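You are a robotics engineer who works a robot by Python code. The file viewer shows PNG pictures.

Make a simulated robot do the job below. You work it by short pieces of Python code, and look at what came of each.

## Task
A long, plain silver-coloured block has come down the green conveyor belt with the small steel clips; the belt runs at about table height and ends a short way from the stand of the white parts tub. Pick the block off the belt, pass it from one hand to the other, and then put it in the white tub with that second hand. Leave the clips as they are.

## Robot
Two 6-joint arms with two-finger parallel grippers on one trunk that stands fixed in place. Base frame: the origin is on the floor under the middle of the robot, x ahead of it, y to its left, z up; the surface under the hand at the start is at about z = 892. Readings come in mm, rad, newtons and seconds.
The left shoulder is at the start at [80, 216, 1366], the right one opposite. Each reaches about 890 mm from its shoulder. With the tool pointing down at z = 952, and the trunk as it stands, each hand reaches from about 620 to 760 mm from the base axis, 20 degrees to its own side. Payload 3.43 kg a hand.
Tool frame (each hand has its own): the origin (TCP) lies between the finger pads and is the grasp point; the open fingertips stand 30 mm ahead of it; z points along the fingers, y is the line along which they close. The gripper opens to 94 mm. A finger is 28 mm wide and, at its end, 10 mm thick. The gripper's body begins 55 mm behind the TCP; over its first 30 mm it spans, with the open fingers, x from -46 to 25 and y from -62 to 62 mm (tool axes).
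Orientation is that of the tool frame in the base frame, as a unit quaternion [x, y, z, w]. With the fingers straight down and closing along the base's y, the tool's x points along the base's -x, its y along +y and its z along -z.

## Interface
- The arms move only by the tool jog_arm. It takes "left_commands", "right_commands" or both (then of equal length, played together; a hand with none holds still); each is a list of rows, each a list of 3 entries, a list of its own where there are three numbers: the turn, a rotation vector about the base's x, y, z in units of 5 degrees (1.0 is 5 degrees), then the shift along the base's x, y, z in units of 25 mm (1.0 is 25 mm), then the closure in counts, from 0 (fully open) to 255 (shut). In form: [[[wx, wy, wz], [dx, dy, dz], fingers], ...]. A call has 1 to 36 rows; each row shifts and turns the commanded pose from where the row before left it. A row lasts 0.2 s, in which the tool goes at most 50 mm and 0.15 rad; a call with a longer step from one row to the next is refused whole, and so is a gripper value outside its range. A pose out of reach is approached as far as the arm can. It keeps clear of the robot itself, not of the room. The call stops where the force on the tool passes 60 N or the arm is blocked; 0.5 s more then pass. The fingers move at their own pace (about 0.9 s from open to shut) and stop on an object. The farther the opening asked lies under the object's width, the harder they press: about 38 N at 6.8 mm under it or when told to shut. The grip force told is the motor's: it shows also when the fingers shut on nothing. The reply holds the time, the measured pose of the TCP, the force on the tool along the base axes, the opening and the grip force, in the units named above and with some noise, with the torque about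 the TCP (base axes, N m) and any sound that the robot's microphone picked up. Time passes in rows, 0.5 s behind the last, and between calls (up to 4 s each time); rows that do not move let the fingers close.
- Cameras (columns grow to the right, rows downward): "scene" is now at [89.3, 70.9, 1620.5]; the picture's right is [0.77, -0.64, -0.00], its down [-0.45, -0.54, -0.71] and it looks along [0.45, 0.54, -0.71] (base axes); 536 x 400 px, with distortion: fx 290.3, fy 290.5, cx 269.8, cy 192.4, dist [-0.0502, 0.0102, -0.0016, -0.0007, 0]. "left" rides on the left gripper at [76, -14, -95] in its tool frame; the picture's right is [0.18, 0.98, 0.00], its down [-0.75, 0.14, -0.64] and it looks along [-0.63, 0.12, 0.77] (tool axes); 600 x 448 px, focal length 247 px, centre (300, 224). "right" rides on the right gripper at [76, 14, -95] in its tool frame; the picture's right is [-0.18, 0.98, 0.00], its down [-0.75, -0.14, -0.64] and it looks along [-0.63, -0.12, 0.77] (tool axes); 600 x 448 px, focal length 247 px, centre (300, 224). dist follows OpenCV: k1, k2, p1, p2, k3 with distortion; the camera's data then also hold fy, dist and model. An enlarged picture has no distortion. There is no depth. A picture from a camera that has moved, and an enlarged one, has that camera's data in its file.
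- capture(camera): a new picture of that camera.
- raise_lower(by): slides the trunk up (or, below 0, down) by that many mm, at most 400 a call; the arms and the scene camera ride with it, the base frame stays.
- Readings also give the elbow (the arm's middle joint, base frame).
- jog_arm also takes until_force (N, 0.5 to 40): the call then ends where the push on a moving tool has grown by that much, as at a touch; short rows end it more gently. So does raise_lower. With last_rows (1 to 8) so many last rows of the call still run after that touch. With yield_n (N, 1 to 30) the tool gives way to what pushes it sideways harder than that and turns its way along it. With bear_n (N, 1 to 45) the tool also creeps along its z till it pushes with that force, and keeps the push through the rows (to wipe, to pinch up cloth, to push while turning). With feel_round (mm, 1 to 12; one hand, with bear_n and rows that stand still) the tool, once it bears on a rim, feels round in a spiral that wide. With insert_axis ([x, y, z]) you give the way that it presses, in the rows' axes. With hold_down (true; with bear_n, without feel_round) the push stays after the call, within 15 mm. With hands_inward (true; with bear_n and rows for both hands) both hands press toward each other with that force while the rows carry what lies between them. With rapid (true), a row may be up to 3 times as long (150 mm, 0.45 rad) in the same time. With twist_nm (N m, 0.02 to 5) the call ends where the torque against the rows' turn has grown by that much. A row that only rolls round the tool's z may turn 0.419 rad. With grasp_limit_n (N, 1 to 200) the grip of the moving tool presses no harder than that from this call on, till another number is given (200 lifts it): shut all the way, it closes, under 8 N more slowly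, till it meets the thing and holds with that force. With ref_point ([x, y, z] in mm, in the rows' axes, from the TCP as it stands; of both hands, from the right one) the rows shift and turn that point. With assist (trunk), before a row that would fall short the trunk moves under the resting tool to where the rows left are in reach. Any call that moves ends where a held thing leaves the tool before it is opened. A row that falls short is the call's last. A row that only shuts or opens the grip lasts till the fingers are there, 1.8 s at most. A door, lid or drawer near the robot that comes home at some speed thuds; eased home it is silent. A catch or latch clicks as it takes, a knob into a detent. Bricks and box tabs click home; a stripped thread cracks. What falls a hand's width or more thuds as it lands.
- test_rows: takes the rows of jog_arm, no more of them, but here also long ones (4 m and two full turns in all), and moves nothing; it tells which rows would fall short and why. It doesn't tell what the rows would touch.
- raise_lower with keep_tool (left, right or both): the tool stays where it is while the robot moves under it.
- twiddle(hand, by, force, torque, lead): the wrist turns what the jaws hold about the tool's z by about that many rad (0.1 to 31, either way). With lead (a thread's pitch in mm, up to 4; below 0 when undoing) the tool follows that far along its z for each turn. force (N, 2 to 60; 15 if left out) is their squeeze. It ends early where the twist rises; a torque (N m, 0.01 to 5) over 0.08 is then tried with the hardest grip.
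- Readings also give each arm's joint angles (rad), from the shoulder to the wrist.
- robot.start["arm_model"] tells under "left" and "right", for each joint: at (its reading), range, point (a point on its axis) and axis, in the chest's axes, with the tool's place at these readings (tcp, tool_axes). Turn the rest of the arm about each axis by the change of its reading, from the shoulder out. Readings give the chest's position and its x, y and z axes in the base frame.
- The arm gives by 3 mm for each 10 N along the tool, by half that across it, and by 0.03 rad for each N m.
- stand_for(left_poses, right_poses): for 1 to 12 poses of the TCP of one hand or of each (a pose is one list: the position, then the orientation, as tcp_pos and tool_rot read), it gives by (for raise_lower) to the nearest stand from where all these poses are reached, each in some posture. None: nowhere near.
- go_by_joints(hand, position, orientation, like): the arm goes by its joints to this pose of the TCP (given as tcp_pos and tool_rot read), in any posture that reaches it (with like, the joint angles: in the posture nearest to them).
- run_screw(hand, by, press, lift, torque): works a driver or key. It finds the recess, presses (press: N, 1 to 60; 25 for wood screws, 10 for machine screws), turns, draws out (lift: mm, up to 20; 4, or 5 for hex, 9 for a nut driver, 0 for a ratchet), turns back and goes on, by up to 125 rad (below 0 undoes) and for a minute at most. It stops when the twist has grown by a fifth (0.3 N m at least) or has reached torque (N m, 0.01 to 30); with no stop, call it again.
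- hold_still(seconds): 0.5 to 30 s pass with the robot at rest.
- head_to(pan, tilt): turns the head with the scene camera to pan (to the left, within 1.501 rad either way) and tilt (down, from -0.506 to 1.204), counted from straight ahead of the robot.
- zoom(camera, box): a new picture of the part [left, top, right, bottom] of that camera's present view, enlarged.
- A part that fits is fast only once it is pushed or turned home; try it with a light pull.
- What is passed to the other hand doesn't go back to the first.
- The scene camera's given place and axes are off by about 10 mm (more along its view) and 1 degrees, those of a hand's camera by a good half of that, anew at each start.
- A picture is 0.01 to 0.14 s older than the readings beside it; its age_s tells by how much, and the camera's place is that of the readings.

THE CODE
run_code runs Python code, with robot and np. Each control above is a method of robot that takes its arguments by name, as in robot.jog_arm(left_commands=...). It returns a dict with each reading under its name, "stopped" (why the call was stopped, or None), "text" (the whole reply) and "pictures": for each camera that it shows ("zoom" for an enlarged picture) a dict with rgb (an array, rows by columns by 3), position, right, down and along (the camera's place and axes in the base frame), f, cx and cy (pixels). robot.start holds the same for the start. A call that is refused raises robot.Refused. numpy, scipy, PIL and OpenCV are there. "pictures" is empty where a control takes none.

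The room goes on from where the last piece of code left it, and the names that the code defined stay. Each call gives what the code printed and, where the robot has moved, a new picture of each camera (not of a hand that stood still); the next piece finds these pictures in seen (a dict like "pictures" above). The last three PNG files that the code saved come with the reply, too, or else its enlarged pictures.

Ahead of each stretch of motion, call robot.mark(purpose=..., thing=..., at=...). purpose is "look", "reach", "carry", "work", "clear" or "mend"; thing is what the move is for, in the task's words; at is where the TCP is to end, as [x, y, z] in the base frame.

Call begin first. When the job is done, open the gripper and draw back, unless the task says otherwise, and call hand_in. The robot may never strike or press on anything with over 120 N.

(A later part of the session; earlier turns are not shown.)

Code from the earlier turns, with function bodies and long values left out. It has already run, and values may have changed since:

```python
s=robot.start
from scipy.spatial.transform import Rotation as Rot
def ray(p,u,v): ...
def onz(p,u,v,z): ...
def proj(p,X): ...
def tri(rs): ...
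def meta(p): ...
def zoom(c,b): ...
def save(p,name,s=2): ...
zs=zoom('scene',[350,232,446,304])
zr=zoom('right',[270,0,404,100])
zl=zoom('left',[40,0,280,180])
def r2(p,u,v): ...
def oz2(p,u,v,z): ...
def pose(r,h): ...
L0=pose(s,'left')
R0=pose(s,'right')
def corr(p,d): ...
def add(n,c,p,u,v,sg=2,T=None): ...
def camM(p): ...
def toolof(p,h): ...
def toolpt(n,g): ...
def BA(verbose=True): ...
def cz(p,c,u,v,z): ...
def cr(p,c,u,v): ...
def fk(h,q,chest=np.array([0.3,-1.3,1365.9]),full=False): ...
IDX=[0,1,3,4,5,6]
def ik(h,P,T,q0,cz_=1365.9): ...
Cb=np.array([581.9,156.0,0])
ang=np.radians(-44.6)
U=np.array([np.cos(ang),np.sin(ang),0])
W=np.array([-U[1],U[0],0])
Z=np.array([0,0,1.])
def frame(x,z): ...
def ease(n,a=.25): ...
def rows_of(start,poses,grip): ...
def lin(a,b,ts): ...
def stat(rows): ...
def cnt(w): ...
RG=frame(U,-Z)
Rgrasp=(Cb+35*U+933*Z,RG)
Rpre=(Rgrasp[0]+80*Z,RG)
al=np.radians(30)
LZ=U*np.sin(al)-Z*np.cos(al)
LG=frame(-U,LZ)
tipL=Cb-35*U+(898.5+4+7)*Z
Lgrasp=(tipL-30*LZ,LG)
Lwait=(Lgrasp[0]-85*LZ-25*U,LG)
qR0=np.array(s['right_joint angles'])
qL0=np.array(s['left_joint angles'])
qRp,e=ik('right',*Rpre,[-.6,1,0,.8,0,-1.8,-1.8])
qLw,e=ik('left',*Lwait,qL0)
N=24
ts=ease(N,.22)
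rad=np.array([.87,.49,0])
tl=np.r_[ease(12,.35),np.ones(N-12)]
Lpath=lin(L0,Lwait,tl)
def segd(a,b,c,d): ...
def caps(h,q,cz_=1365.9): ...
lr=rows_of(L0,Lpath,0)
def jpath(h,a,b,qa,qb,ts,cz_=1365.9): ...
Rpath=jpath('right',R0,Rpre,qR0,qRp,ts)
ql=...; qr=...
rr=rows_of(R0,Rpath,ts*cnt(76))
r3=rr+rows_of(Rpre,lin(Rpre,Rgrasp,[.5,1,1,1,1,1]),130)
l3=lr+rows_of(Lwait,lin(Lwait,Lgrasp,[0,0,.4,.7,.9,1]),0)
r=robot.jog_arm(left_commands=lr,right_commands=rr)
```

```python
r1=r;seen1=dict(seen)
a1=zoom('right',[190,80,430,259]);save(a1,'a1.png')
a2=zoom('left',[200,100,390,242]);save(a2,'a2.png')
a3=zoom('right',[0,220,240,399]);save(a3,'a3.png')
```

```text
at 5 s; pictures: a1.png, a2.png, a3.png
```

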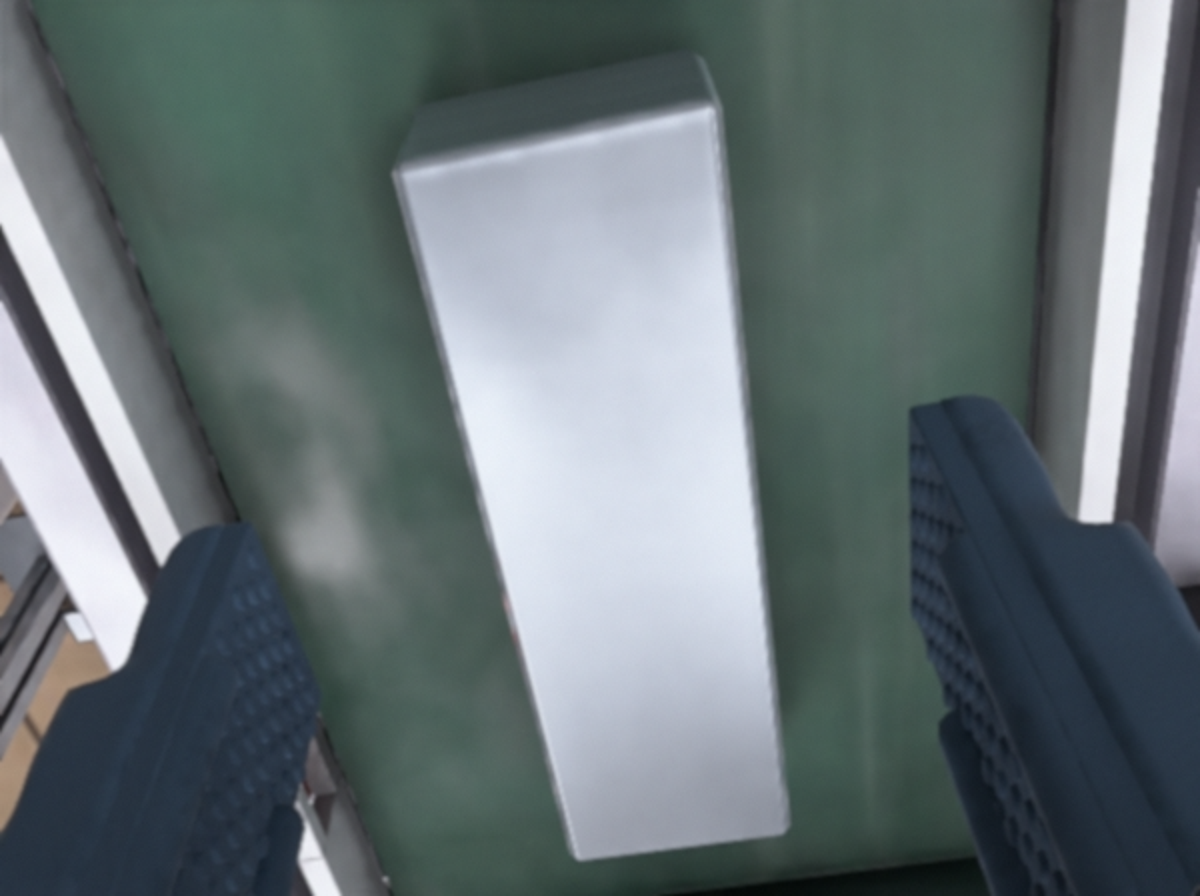

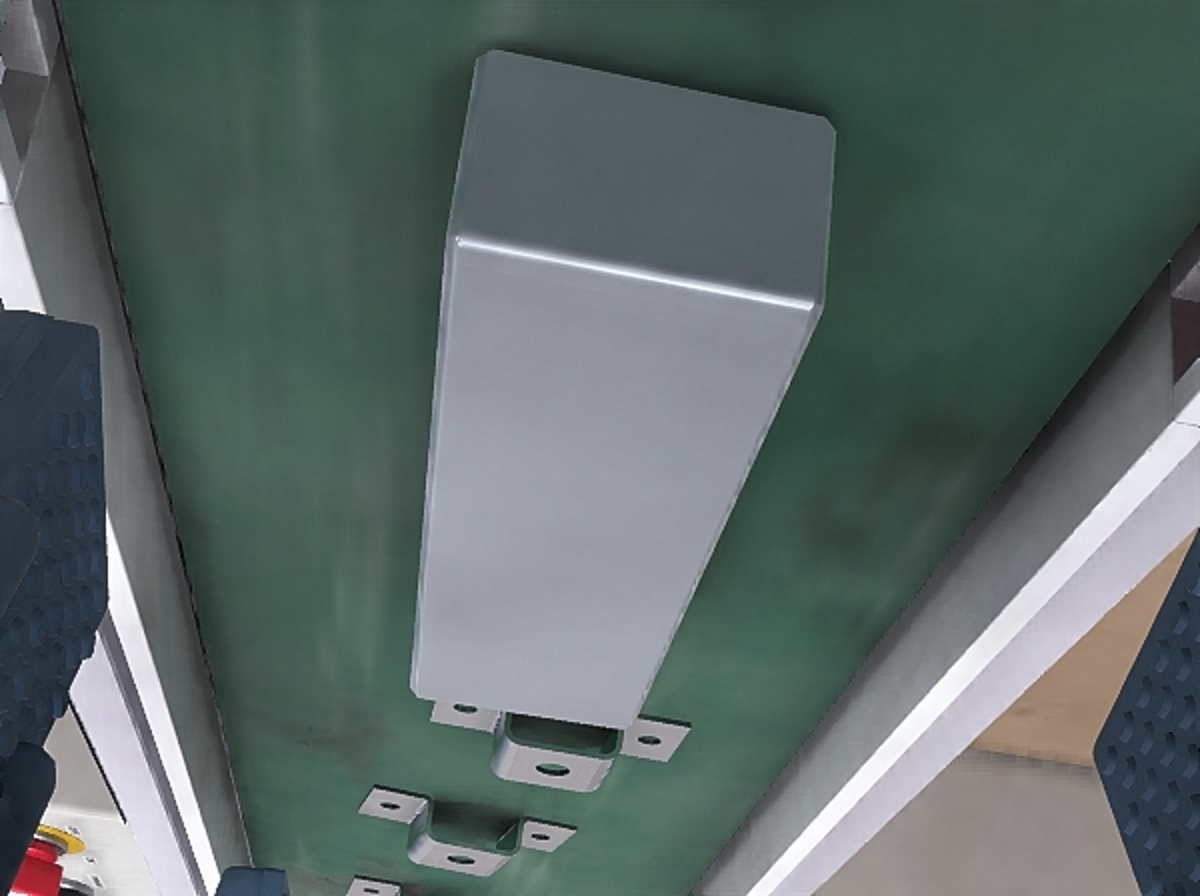

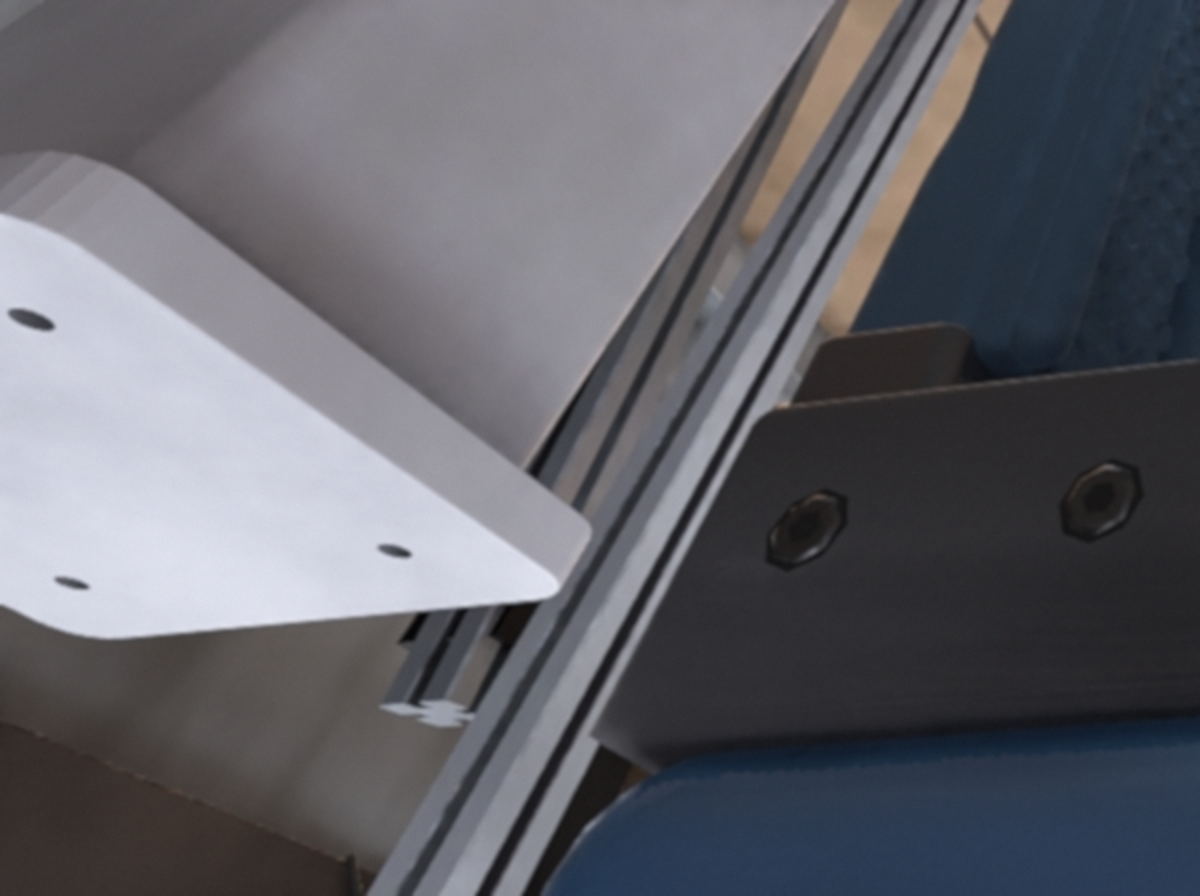

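```python
for n,q in dict(bFR=(393,167),bNR=(720,99),bNL=(791,833),bFL=(572,862),dFR=(418,105),dNR=(702,50)).items(): add(n,'right',a1,*q,6)
for n,q in dict(bNL=(447,236),bFL=(823,310),bNR=(410,696),bFR=(632,730),dNL=(480,46),c1n=(464,708),c1m=(553,769),c1f=(650,740),c2n=(390,805),c2m=(461,859),c2f=(539,837)).items(): add(n,'left',a2,*q,6)
add('bNL','scene',zs,235,414,5);add('dNR','scene',zs,789,519,5);add('dNL','scene',zs,208,474,5);add('dFR','left',zl,730,282,8)
add('pedn','right',a3,31,320,6)
D,X,G=BA()
T4=np.array([X[k] for k in ('bFR','bNR','bNL','bFL')]);c=T4.mean(0);d=(T4[0]+T4[1]-T4[2]-T4[3])/2
print(c,np.linalg.norm(d),np.degrees(np.arctan2(d[1],d[0])),np.linalg.norm(T4[0]-T4[1]),np.linalg.norm(T4[2]-T4[3]))
a4=zoom('scene',[170,200,340,327]);save(a4,'a4.png')
```

```text
scene [-10.101   3.209  -8.033  -1.495  -0.325   0.487] +- [2.602 2.951 2.239 0.157 0.182 0.174]
left [-0.697 -1.762  5.057 -0.222 -0.388  0.052] +- [0.29  0.555 0.928 0.138 0.106 0.127]
right [-2.583 -2.673 -6.105 -0.47  -0.709  0.165] +- [0.296 0.547 1.019 0.081 0.1   0.115]
g [ 24.194  39.318  21.548 -63.637  13.272  47.799  30.109]
bFL [546.298 222.458 929.711] [1.062 0.884 1.127]
bFR [647.165 120.516 929.347] [0.564 0.574 1.274]
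bNL [513.784 189.945 929.394] [0.791 0.781 1.047]
bNR [615.247  88.333 929.503] [0.645 0.602 1.32 ]
c1f [711.908  77.132 900.558] [0.589 0.508 1.183]
c1m [693.84   60.794 912.882] [0.599 0.563 1.21 ]
c1n [675.819  44.66  900.55 ] [0.589 0.521 1.165]
c2f [766.099  -3.028 900.583] [0.774 0.687 1.195]
c2m [745.886 -16.467 913.181] [0.772 0.712 1.248]
c2n [725.694 -30.088 900.65 ] [0.762 0.682 1.178]
c3f [833.036 -76.381 900.658] [1.007 0.899 1.222]
c3m [814.131 -91.314 913.176] [1.696 1.024 2.318]
c3n [ 795.21  -106.359  900.602] [1.104 0.885 1.211]
dFR [647.17  120.559 895.825] [0.815 0.804 2.603]
dNL [514.417 189.65  899.385] [1.249 1.114 1.773]
dNR [614.51   88.    900.396] [0.845 0.735 2.137]
pbase [781.34  955.948   5.081] [2.846 3.713 3.986]
pedf [983.905 731.937 865.582] [2.534 3.201 2.572]
pedn [870.099 617.973 866.439] [1.835 2.5   2.227]
tile [ 778.437 1051.145    0.016] [2.884 2.982 1.   ]
rms 0.34317289348538665 []
[580.624 155.313 929.489] 143.5017594669775 -45.172818682945355 45.32643486815156 45.981838976260136
at 5 s; pictures: a4.png
```

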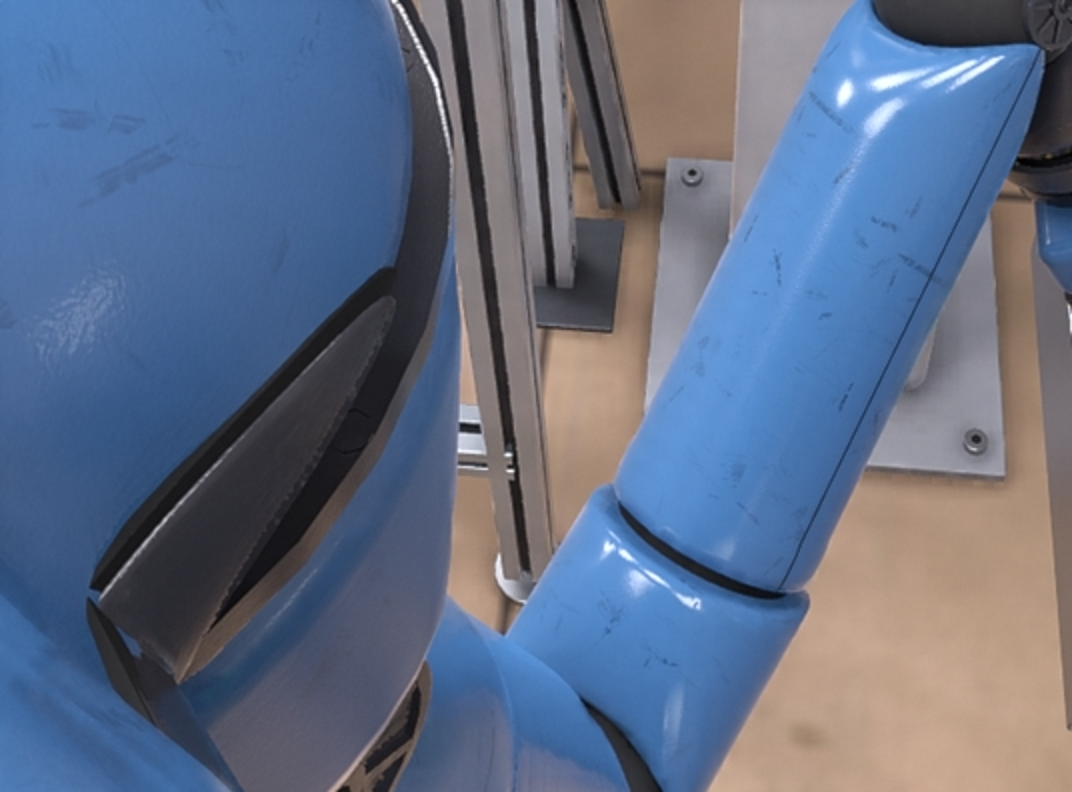

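```python
print('stand foot',cz(a4,'scene',528,572,10))
Cb=np.array([580.6,155.3,0]);ang=np.radians(-45.0)
U=np.array([np.cos(ang),np.sin(ang),0]);W=np.array([-U[1],U[0],0])
RG=frame(U,-Z);Rgrasp=(Cb+34*U+932.5*Z,RG)
Rn=pose(r,'right')
rows=rows_of(Rn,lin(Rn,Rgrasp,ease(7,.4)),cnt(76))
robot.mark(purpose='reach',thing='silver-coloured block',at=[float(v) for v in Rgrasp[0]])
r=robot.jog_arm(right_commands=rows)
def brief(r):
    print('stopped',r['stopped'],'t',r['clock'],'chest',r.get('chest position'))
    for h in ('left','right'): print(' ',h,r[h+'_tcp_pos'],r[h+'_tool_rot'],'F',r[h+'_wrist_force'],'T',r[h+'_wrist_torque'],'w',r[h+'_gripper_width'],r[h+'_grasp_force'])
    for l in r['text'].splitlines():
        if 'sound' in l or 'heard' in l or 'mean' in l: print(' ',l)
brief(r);e=np.array(r['right_tcp_pos'])-Rgrasp[0];print(e)
if r['stopped'] is None and np.linalg.norm(e)<3.5 and np.linalg.norm(r['right_wrist_force'])<5:
    r=robot.jog_arm(right_commands=[[[0,0,0],[0,0,0],255]]);brief(r)
```

```text
stand foot [458.538 702.341  10.   ]
stopped None t 6.7 chest [-5.7, -2.2, 1367.0]
  left [494.3, 236.8, 1011.4] [0.366, 0.894, -0.099, 0.24] F [0.3, 0.5, -0.1] T [0.0, 0.03, -0.01] w 94.2 0.1
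  right [605.4, 132.8, 959.5] [0.925, -0.38, -0.004, 0.013] F [2.8, -1.2, 48.4] T [-1.18, 1.52, 0.03] w 75.9 0.1
[ 0.758  1.542 27.   ]
at 7 s; pictures: scene, right, left
```

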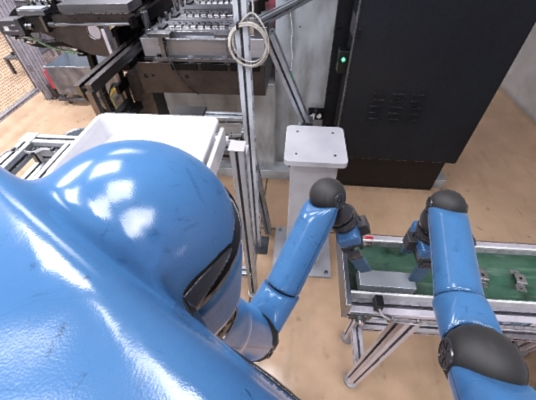

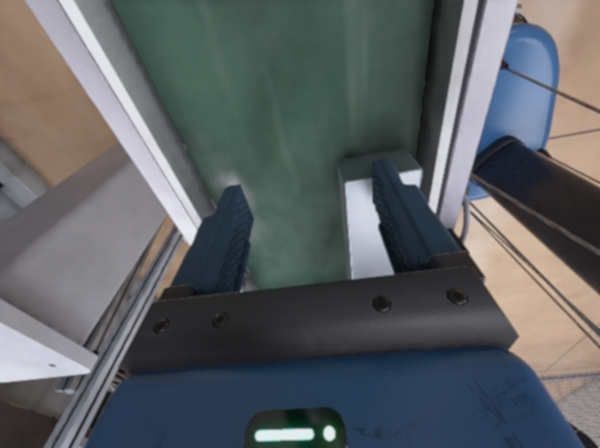

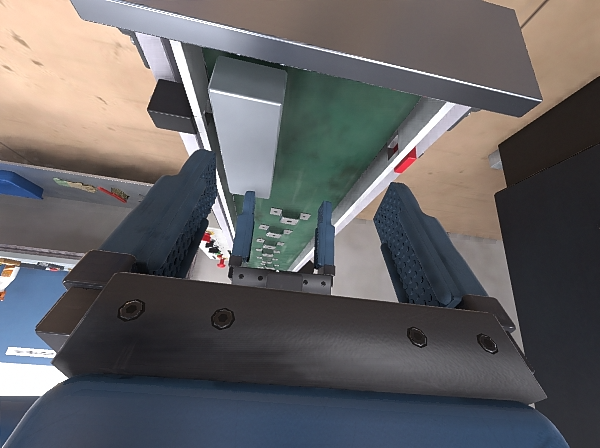

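```python
print(r['text'])
robot.mark(purpose='mend',thing='silver-coloured block',at=[float(v) for v in Rgrasp[0]+44*Z])
rows=rows_of(Rgrasp,lin(Rgrasp,(Rgrasp[0]+44*Z,RG),ease(4,.4)),cnt(76))
r=robot.jog_arm(right_commands=rows);brief(r)
b1=zoom('right',[230,100,470,279]);save(b1,'b1.png')
b2=zoom('left',[130,40,410,249]);save(b2,'b2.png')
b3=zoom('scene',[330,230,450,320]);save(b3,'b3.png')
```

```text
clock: 6.7
left_tcp_pos: [494.3, 236.8, 1011.4]
left_tool_rot: [0.366, 0.894, -0.099, 0.24]
left_wrist_force: [0.3, 0.5, -0.1]
left_wrist_torque: [0.0, 0.03, -0.01]
left_gripper_width: 94.2
left_grasp_force: 0.1
left_joint angles: [0.269, 0.147, 0.0, 2.112, 0.485, -1.937, -0.794]
left_elbow: [168.4, 239.2, 1014.1]
right_tcp_pos: [605.4, 132.8, 959.5]
right_tool_rot: [0.925, -0.38, -0.004, 0.013]
right_wrist_force: [2.8, -1.2, 48.4]
right_wrist_torque: [-1.18, 1.52, 0.03]
right_gripper_width: 75.9
right_grasp_force: 0.1
right_joint angles: [-0.583, 0.979, 0.0, 0.6, -0.005, -1.611, -1.778]
right_elbow: [346.0, -37.4, 1197.3]
right joints allow a turn about the tool's z of: [4.712, -1.222]
trunk travel left (down, up): [-698.0, 142.0]
chest position: [-5.7, -2.2, 1367.0]
chest axes: [[1.0, 0.0, 0.0043], [0.0, 1.0, 0.0009], [-0.0043, -0.0008, 1.0]]
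head pan, tilt: [0.878, 0.785]
stopped None t 8.0 chest [0.4, 0.5, 1366.5]
  left [497.3, 238.3, 1010.6] [0.366, 0.894, -0.101, 0.239] F [0.8, 0.2, -0.1] T [0.03, 0.01, 0.01] w 94.2 0.1
  right [603.3, 132.1, 974.9] [0.925, -0.38, 0.002, -0.001] F [0.1, 0.6, 0.4] T [0.02, -0.03, 0.02] w 75.9 0.0
at 8 s; pictures: scene, right, left, b1.png, b2.png, b3.png
```

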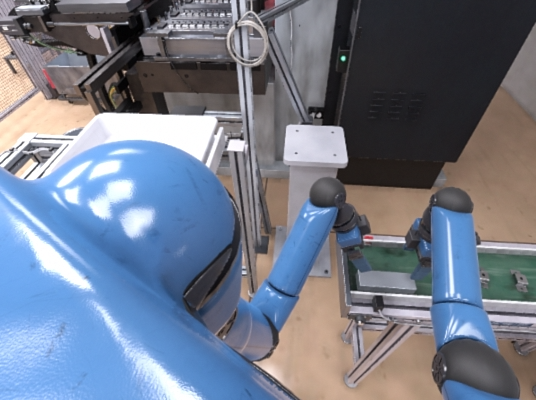

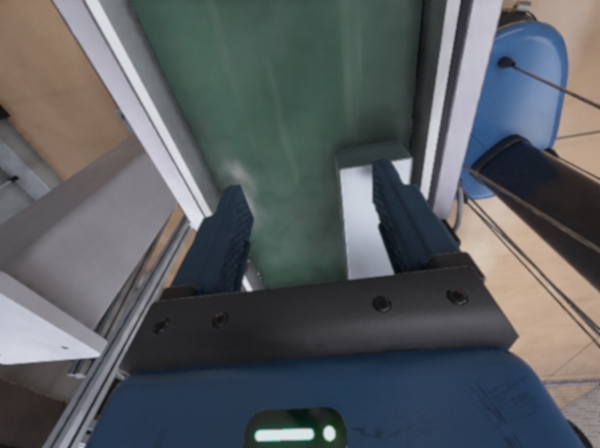

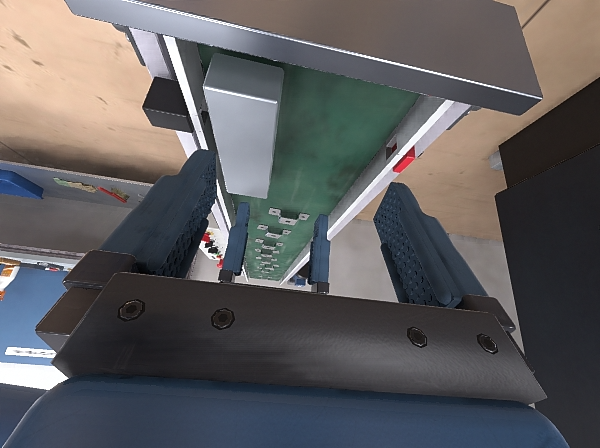

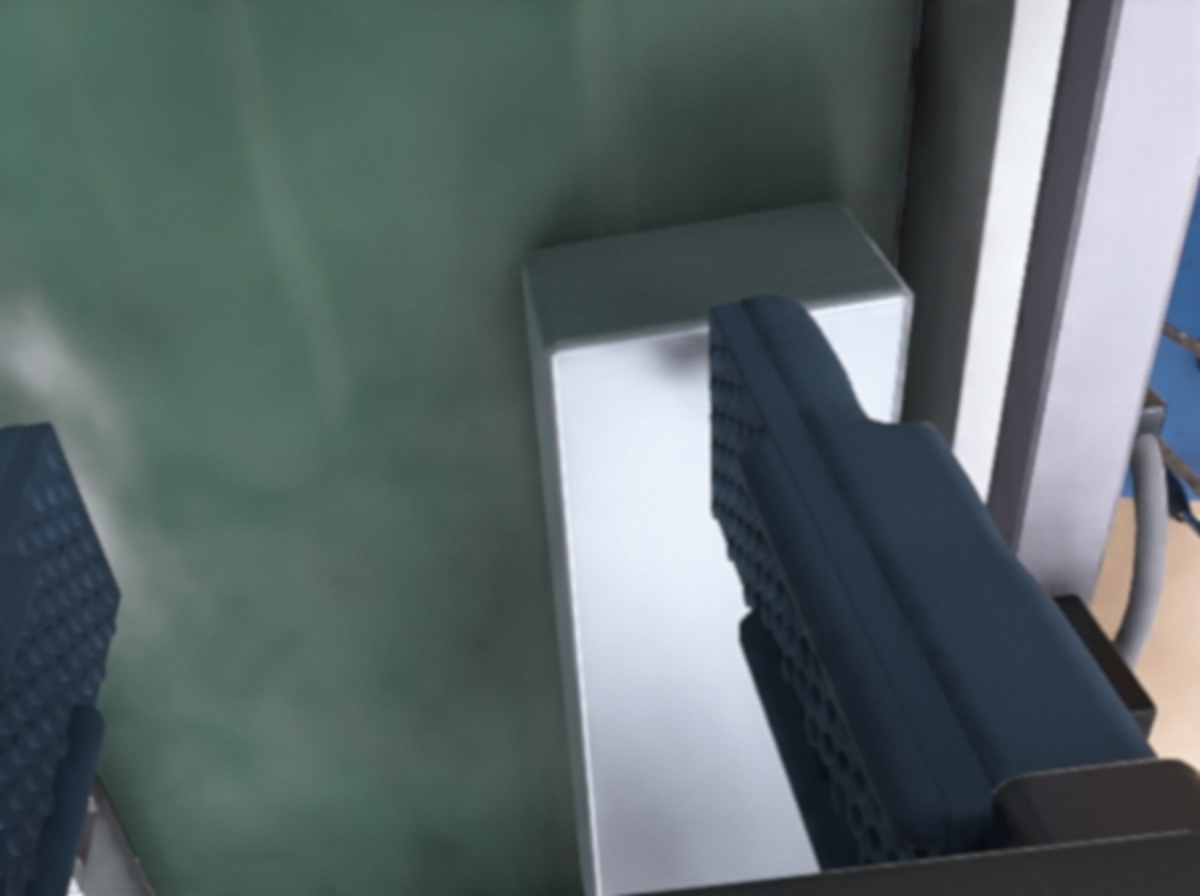

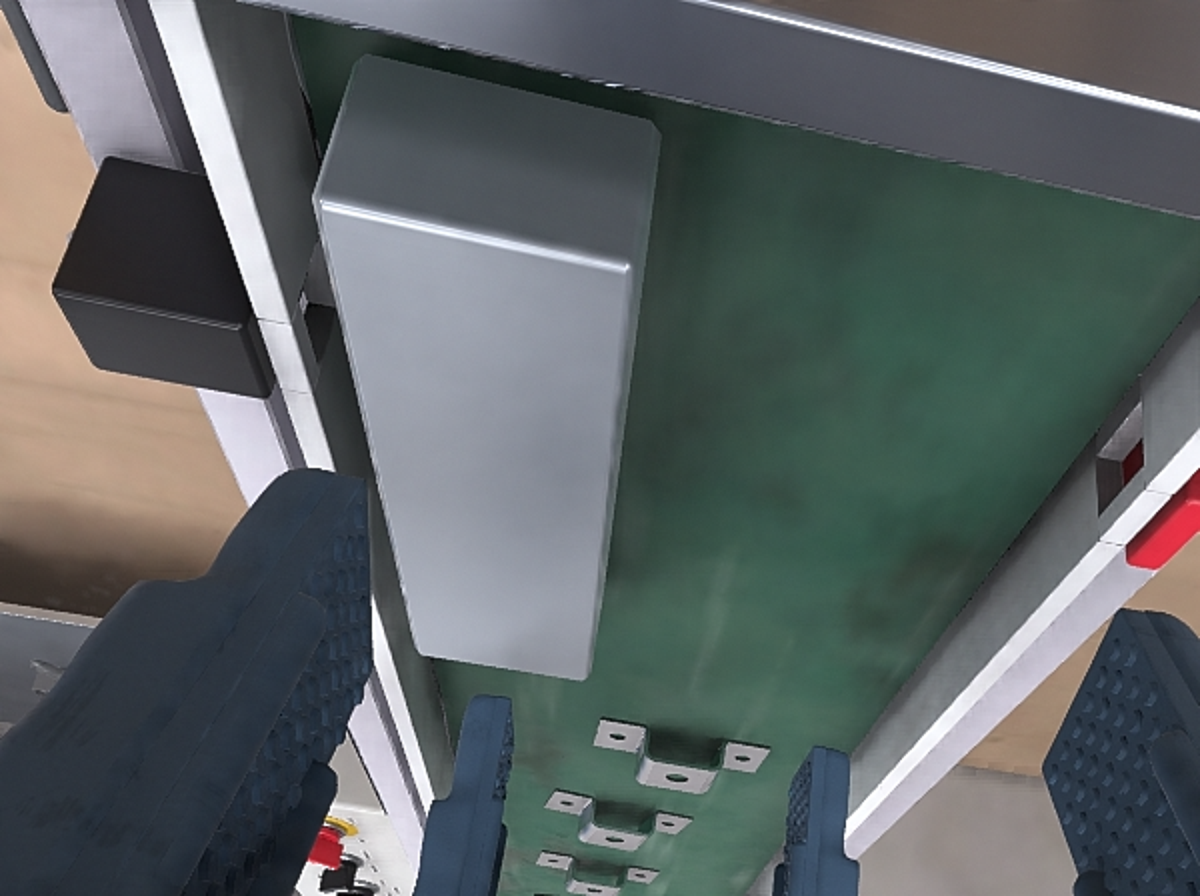

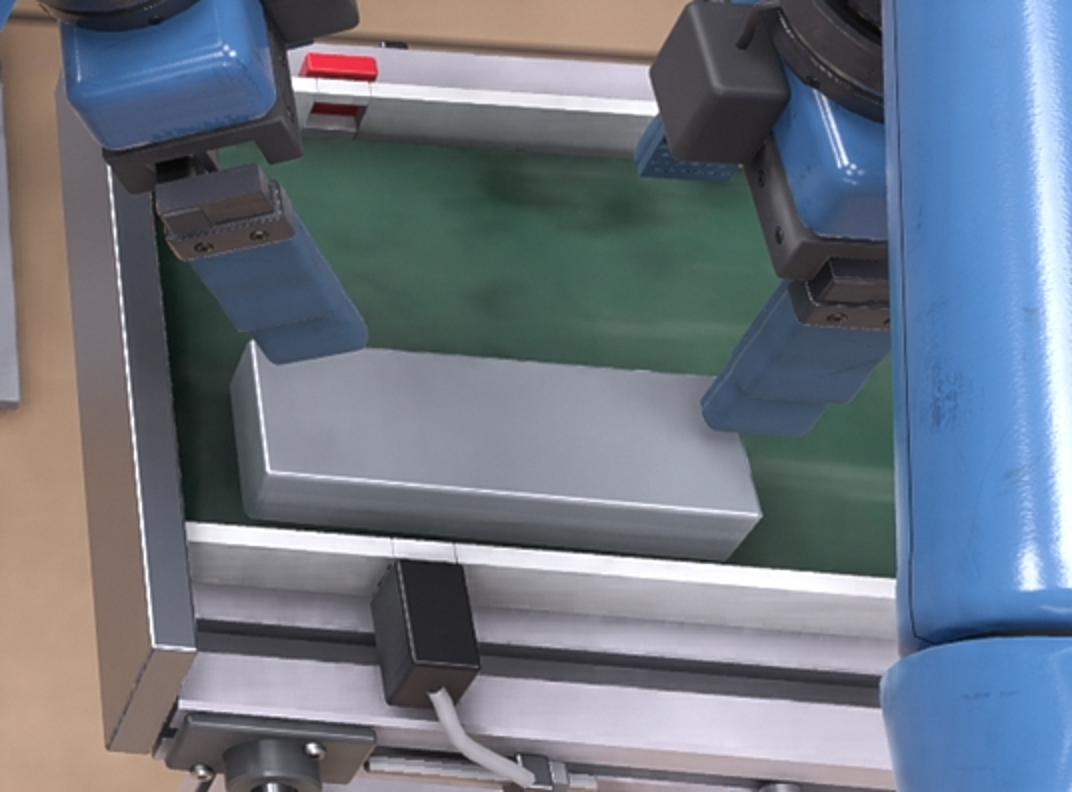

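```python
def uw(P): return np.array([(P-Cb)@U,(P-Cb)@W,P[2]]).round(1)
print('right',[uw(cz(b1,'right',*q,929.5)) for q in [(549,352),(915,290)]],[uw(cz(b1,'right',*q,899)) for q in [(524,255),(843,198)]], 'edge',uw(cz(b1,'right',594,890,929.5)))
print('left',[uw(cz(b2,'left',*q,929.5)) for q in [(590,682),(417,655),(312,199),(636,268)]],[uw(cz(b2,'left',*q,899)) for q in [(360,52),(663,123)]])
print('scene',[uw(cz(b3,'scene',*q,929.5)) for q in [(762,515),(268,471),(252,341)]])
print('rail bottom',[uw(cz(b1,'right',*q,899)) for q in [(922,0),(898,260)]],[uw(cz(b2,'left',*q,899)) for q in [(288,20),(320,150),(445,750)]])
for z in (918,922,926,930):
    print('rail top',z,[uw(cz(b1,'right',*q,z)) for q in [(1013,0),(953,460)]],[uw(cz(b2,'left',*q,z)) for q in [(184,0),(333,470)]],[uw(cz(b3,'scene',*q,z)) for q in [(190,522),(890,578)]])
print('rail seam',tri([cr(b2,'left',289,323),cr(b3,'scene',392,539)]),tri([cr(b2,'left',311,393),cr(b3,'scene',454,544)]))
print('sensor',uw(tri([cr(b2,'left',243,327),cr(b3,'scene',398,560)])[0]),uw(tri([cr(b2,'left',268,397),cr(b3,'scene',461,565)])[0]))
print('clips',[uw(cz(b2,'left',*q,900.5)) for q in [(618,736),(745,758)]],uw(X['c1n']),uw(X['c1f']))
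for z in (930,940,950): print('end plate',z,uw(cz(b2,'left',900,48,z)),uw(cz(b3,'scene',153,645,z)),uw(cz(b2,'left',900,148,z)),uw(cz(b3,'scene',195,648,z)))
Rn=pose(r,'right')
for yy in (15,20,25):
  out=[]
  for q in [(690,2),(650,70),(716,88),(672,158),(740,165),(790,95)]:
    o,d=cr(b3,'scene',*q);o=Rn[1].T@(o-Rn[0]);d=Rn[1].T@d
    out.append((o+d*(yy-o[1])/d[1]).round())
  print(out)
```

```text
right [array([ 37.3, -20.7, 929.5]), array([ 37.5, -65.6, 929.5])] [array([ 36.9, -20.4, 899. ]), array([ 37. , -65.7, 899. ])] edge [-74.8 -19.2 929.5]
left [array([ 36.8, -21.4, 929.5]), array([ 37.1, -67.4, 929.5]), array([-106.5,  -65.6,  929.5]), array([-106.2,  -20.2,  929.5])] [array([-105.7,  -65.7,  899. ]), array([-105.2,  -19.8,  899. ])]
scene [array([ 37.4, -66.8, 929.5]), array([-105.5,  -65.3,  929.5]), array([-105.1,  -22.4,  929.5])]
rail bottom [array([ 61.7, -74. , 899. ]), array([ 26. , -74.2, 899. ])] [array([-108.2,  -75.7,  899. ]), array([-86.9, -75.2, 899. ]), array([190.2, -79.3, 899. ])]
rail top 918 [array([ 65.8, -77.3, 918. ]), array([  2.5, -78. , 918. ])] [array([-122.5,  -80.9,  918. ]), array([-24.1, -80.4, 918. ])] [array([-127.5,  -77.8,  918. ]), array([ 75.1, -77.6, 918. ])]
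rail top 922 [array([ 67.1, -75.6, 922. ]), array([  5.5, -76.3, 922. ])] [array([-125.6,  -78.8,  922. ]), array([-30.2, -78.4, 922. ])] [array([-128.5,  -79.7,  922. ]), array([ 73. , -79.5, 922. ])]
rail top 926 [array([ 68.4, -73.9, 926. ]), array([  8.4, -74.6, 926. ])] [array([-128.8,  -76.8,  926. ]), array([-36.3, -76.4, 926. ])] [array([-129.4,  -81.6,  926. ]), array([ 70.9, -81.4, 926. ])]
rail top 930 [array([ 69.7, -72.2, 930. ]), array([ 11.4, -72.8, 930. ])] [array([-131.9,  -74.8,  930. ]), array([-42.4, -74.4, 930. ])] [array([-130.4,  -83.5,  930. ]), array([ 68.8, -83.4, 930. ])]
rail seam (array([475.84 , 148.209, 919.982]), [0.17537072900035683, 0.17537072900024728]) (array([488.639, 135.48 , 919.919]), [0.15012596969323797, 0.15012596969321834])
sensor [-68.9 -86.4 922.3] [-50.9 -86.4 922.4]
clips [array([143.1, -11. , 900.5]), array([145.5,  38. , 900.5])] [145.6 -10.9 900.5] [148.1  37.6 900.6]
end plate 930 [-145.4    6.8  930. ] [-144.6 -121.3  930. ] [-133.6   10.6  930. ] [-132.8 -121.1  930. ]
end plate 940 [-152.1    5.1  940. ] [-146.8 -125.5  940. ] [-141.3    8.6  940. ] [-135.2 -125.3  940. ]
end plate 950 [-158.8    3.4  950. ] [-149.  -129.8  950. ] [-149.     6.6  950. ] [-137.6 -129.6  950. ]
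[array([ -63.,   15., -132.]), array([ -63.,   15., -102.]), array([-44.,  15., -95.]), array([-44.,  15., -61.]), array([-25.,  15., -59.]), array([-24.,  15., -94.])]
[array([ -66.,   20., -139.]), array([ -66.,   20., -109.]), array([ -47.,   20., -102.]), array([-47.,  20., -68.]), array([-29.,  20., -67.]), array([ -28.,   20., -101.])]
[array([ -69.,   25., -146.]), array([ -70.,   25., -116.]), array([ -51.,   25., -109.]), array([-51.,  25., -76.]), array([-33.,  25., -74.]), array([ -32.,   25., -108.])]
at 8 s; pictures: none, as the robot has not moved
```

```python
tR=toolof(b1,'right')
def intool(p,c,q,T,ax,val):
    o,d=cr(p,c,*q);o=T[1].T@(o-T[0]);d=T[1].T@d
    return (o+d*(val-o[ax])/d[ax]).round(1)
for q in [(710,308),(745,299),(785,296),(805,308),(830,345),(850,385),(868,420),(930,422),(1010,545),(1150,755)]:
    print(q,intool(b1,'right',q,tR,0,13.3))
b4=zoom('left',[205,185,345,290]);save(b4,'b4.png')
print(uw(tR[0]),uw(Rn[0]))
```

```text
(710, 308) [13.3 38.6 29.8]
(745, 299) [13.3 42.6 30.4]
(785, 296) [13.3 46.7 29.6]
(805, 308) [13.3 47.9 26.2]
(830, 345) [13.3 48.2 17.7]
(850, 385) [13.3 47.8  9.6]
(868, 420) [13.3 47.6  3.2]
(930, 422) [13.3 52.5  1.2]
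(1010, 545) [ 13.3  52.4 -17.6]
(1150, 755) [ 13.3  52.5 -40.8]
[ 34.1   0.6 974.2] [ 32.5  -0.4 974.9]
at 8 s; pictures: b4.png
```

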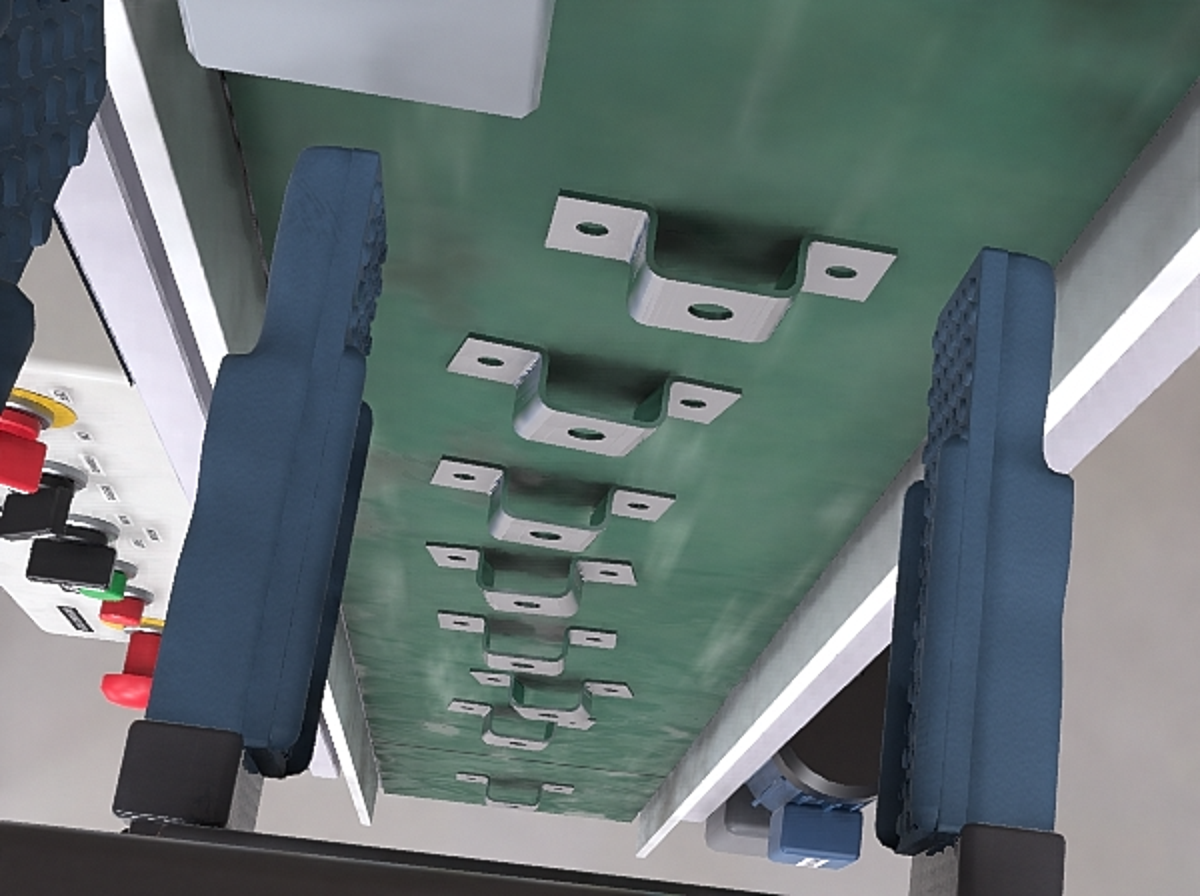

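```python
Rc=(Rgrasp[0]+44*Z,RG)
RG2=Rot.from_euler('z',-.4,degrees=True).as_matrix()@RG
Rh=(Cb+0*U-40*W+968*Z,RG2)
robot.mark(purpose='reach',thing='silver-coloured block',at=[float(v) for v in Cb-40*W+933*Z])
t=ease(6,.45);path=lin(Rc,Rh,t);path=[(np.r_[p[:2],Rc[0][2]+(968-Rc[0][2])*tt**3],R) for (p,R),tt in zip(path,t)]
r=robot.jog_arm(right_commands=rows_of(Rc,path,cnt(60)));Rc=Rh;brief(r);print(uw(pose(r,'right')[0]))
c1=zoom('right',[190,60,430,239]);save(c1,'c1.png')
c2=zoom('left',[170,110,330,229]);save(c2,'c2.png')
```

```text
stopped None t 9.4 chest [0.8, 0.5, 1366.6]
  left [497.7, 238.4, 1010.2] [0.366, 0.894, -0.101, 0.239] F [-0.1, -0.1, 0.2] T [0.02, -0.01, -0.01] w 94.2 0.1
  right [552.8, 126.1, 967.3] [0.923, -0.385, 0.002, -0.001] F [0.1, 0.6, -0.4] T [0.05, -0.02, 0.01] w 59.8 0.1
[  1.  -40.3 967.3]
at 9 s; pictures: scene, right, c1.png, c2.png
```

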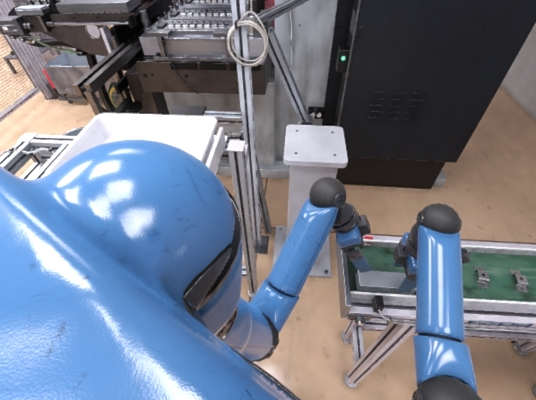

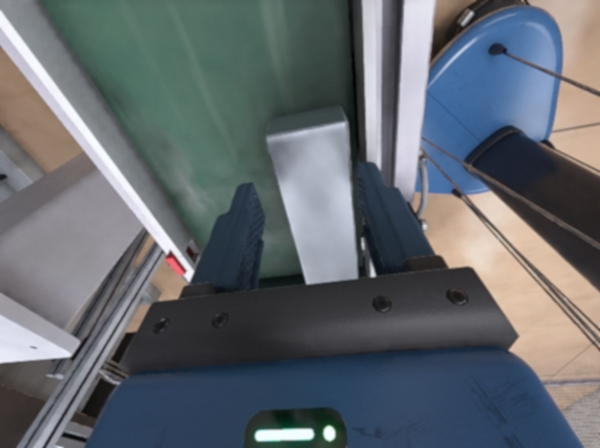

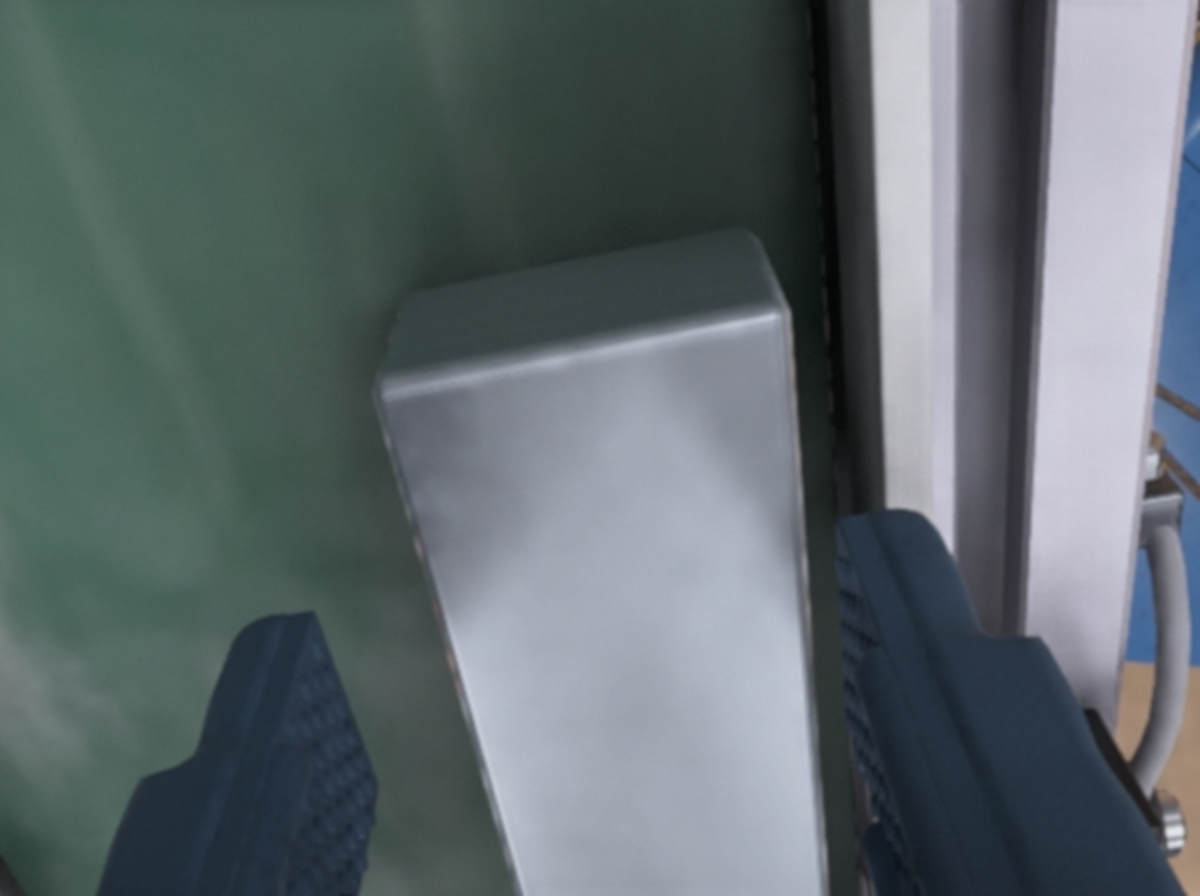

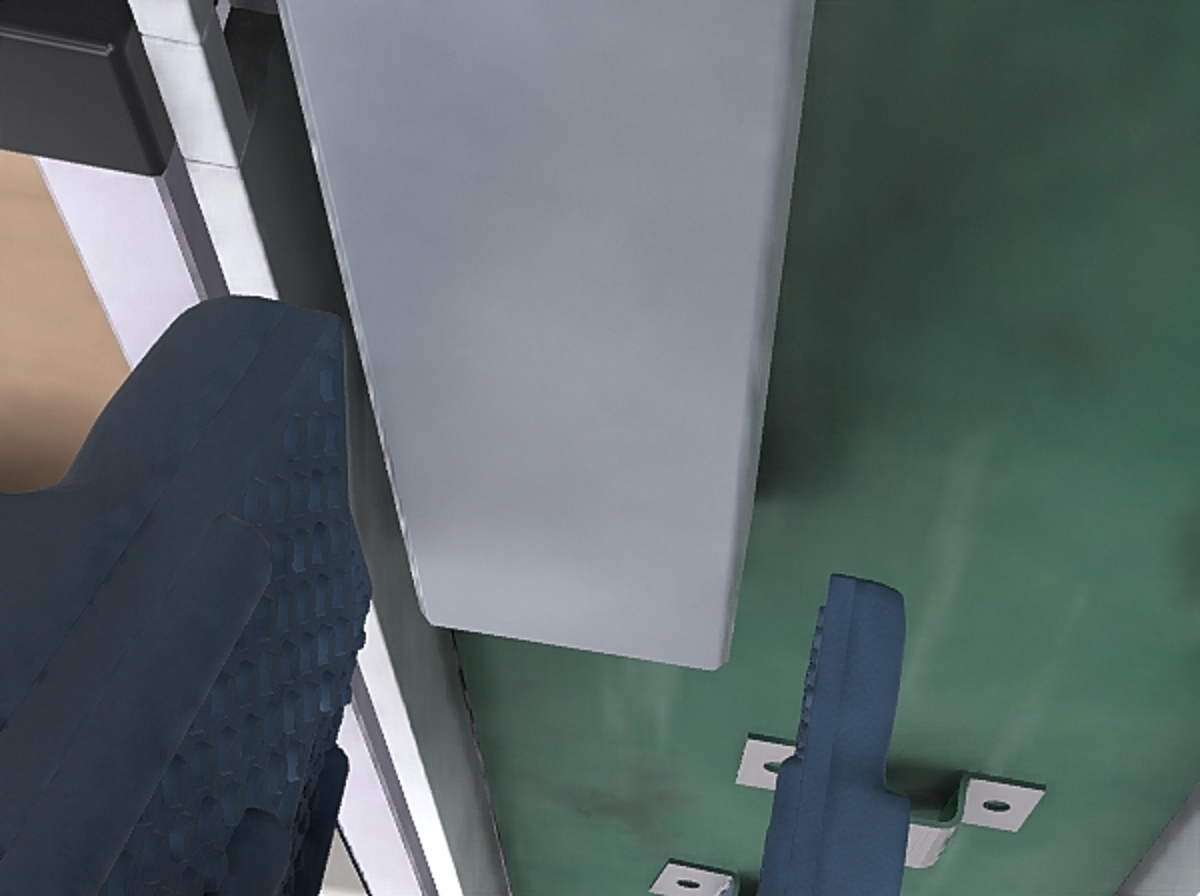

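```python
tR=toolof(c1,'right');zz=tR[0][2];print(uw(tR[0]))
print('block near',[intool(c1,'right',q,tR,2,zz-928) for q in [(791,310),(829,890)]],'far',[intool(c1,'right',q,tR,2,zz-928) for q in [(373,390),(513,890)]])
print('rail',[intool(c1,'right',q,tR,2,zz-920) for q in [(871,0),(886,500)]])
print('finger',[intool(c1,'right',q,tR,0,13.3) for q in [(838,520),(935,528),(315,611)]])
```

```text
[  2.4 -40.3 966.4]
block near [array([34.3, 28.1, 38.4]), array([-52.7,  27.7,  38.4])] far [array([ 34.6, -18.3,  38.4]), array([-43.7, -19.5,  38.4])]
rail [array([59.6, 38.8, 46.4]), array([ 6. , 39. , 46.4])]
finger [array([13.3, 30.7, 29.9]), array([13.3, 40.1, 24.4]), array([ 13.3, -30.8,  29.8])]
at 9 s; pictures: none, as the robot has not moved
```

```python
steps=[(-4,0),(-4.8,0),(-3,1.3),(-1.7,2.4),(-3,.5),(-4.8,0),(-4.8,0),(-4.8,0),(-3,0)]
p=Rc[0].copy();path=[]
for dz,dw in steps: p=p+dz*Z+dw*W;path.append((p,RG2))
robot.mark(purpose='reach',thing='silver-coloured block',at=[float(v) for v in p])
r=robot.jog_arm(right_commands=rows_of(Rc,path,cnt(60)),until_force=14);brief(r);Rc=path[-1]
e=np.array(r['right_tcp_pos'])-p;print(e)
if r['stopped'] is None and np.linalg.norm(e)<4 and np.linalg.norm(r['right_wrist_force'])<9:
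    r=robot.jog_arm(right_commands=[[[0,0,0],[0,0,0],255]]);brief(r)
else: print(r['text'])
```

```text
stopped None t 11.6 chest [-1.0, -0.9, 1366.1]
  left [497.0, 236.7, 1011.2] [0.366, 0.894, -0.1, 0.239] F [0.5, 0.1, 0.1] T [-0.02, 0.01, 0.0] w 94.2 0.1
  right [555.5, 128.8, 935.8] [0.923, -0.384, 0.001, 0.0] F [-0.7, -1.6, 6.6] T [-0.15, 0.16, 0.0] w 60.3 1.4
[ 0.214 -1.186  1.7  ]
stopped None t 12.8 chest [-0.5, -0.6, 1366.0]
  left [497.3, 237.1, 1010.9] [0.366, 0.894, -0.1, 0.239] F [-0.2, -0.2, 0.0] T [-0.01, -0.02, 0.01] w 94.2 0.0
  right [555.0, 128.6, 935.9] [0.924, -0.382, 0.0, 0.003] F [-2.2, -2.9, 6.7] T [-0.29, 0.18, 0.04] w 46.6 37.8
  left_mean force: [0.01, -0.02, 0.13]
  right_mean force: [-2.98, -2.96, 7.06]
at 13 s; pictures: scene, right
```

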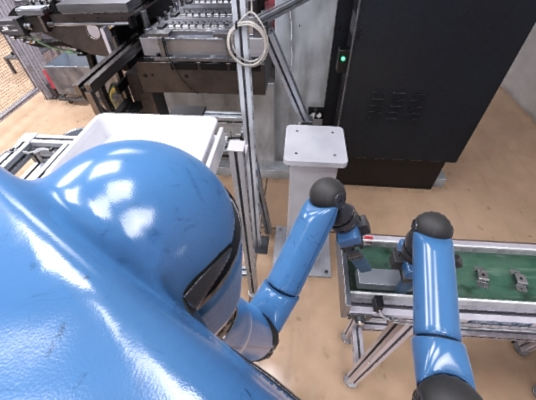

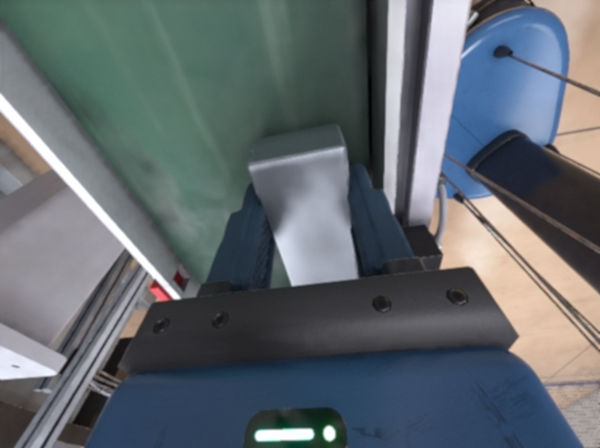

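```python
robot.mark(purpose='carry',thing='silver-coloured block',at=[float(v) for v in Rc[0]+138*Z])
sc_low=zoom('scene',[0,80,260,275])
r=robot.raise_lower(by=138);brief(r)
d1=zoom('left',[130,40,410,249]);save(d1,'d1.png')
d2=zoom('scene',[330,230,450,320]);save(d2,'d2.png')
d3=zoom('scene',[20,90,280,285]);save(d3,'d3.png')
```

```text
stopped None t 15.0 chest [1.9, 1.2, 1503.0]
  left [498.3, 238.9, 1147.7] [0.365, 0.894, -0.101, 0.238] F [0.5, -0.2, -0.3] T [0.01, -0.02, 0.0] w 94.2 0.1
  right [556.2, 130.5, 1070.3] [0.924, -0.381, 0.002, -0.001] F [-0.6, 0.5, -6.2] T [-0.12, -0.16, 0.0] w 46.6 38.5
at 15 s; pictures: scene, right, left, d1.png, d2.png, d3.png
```

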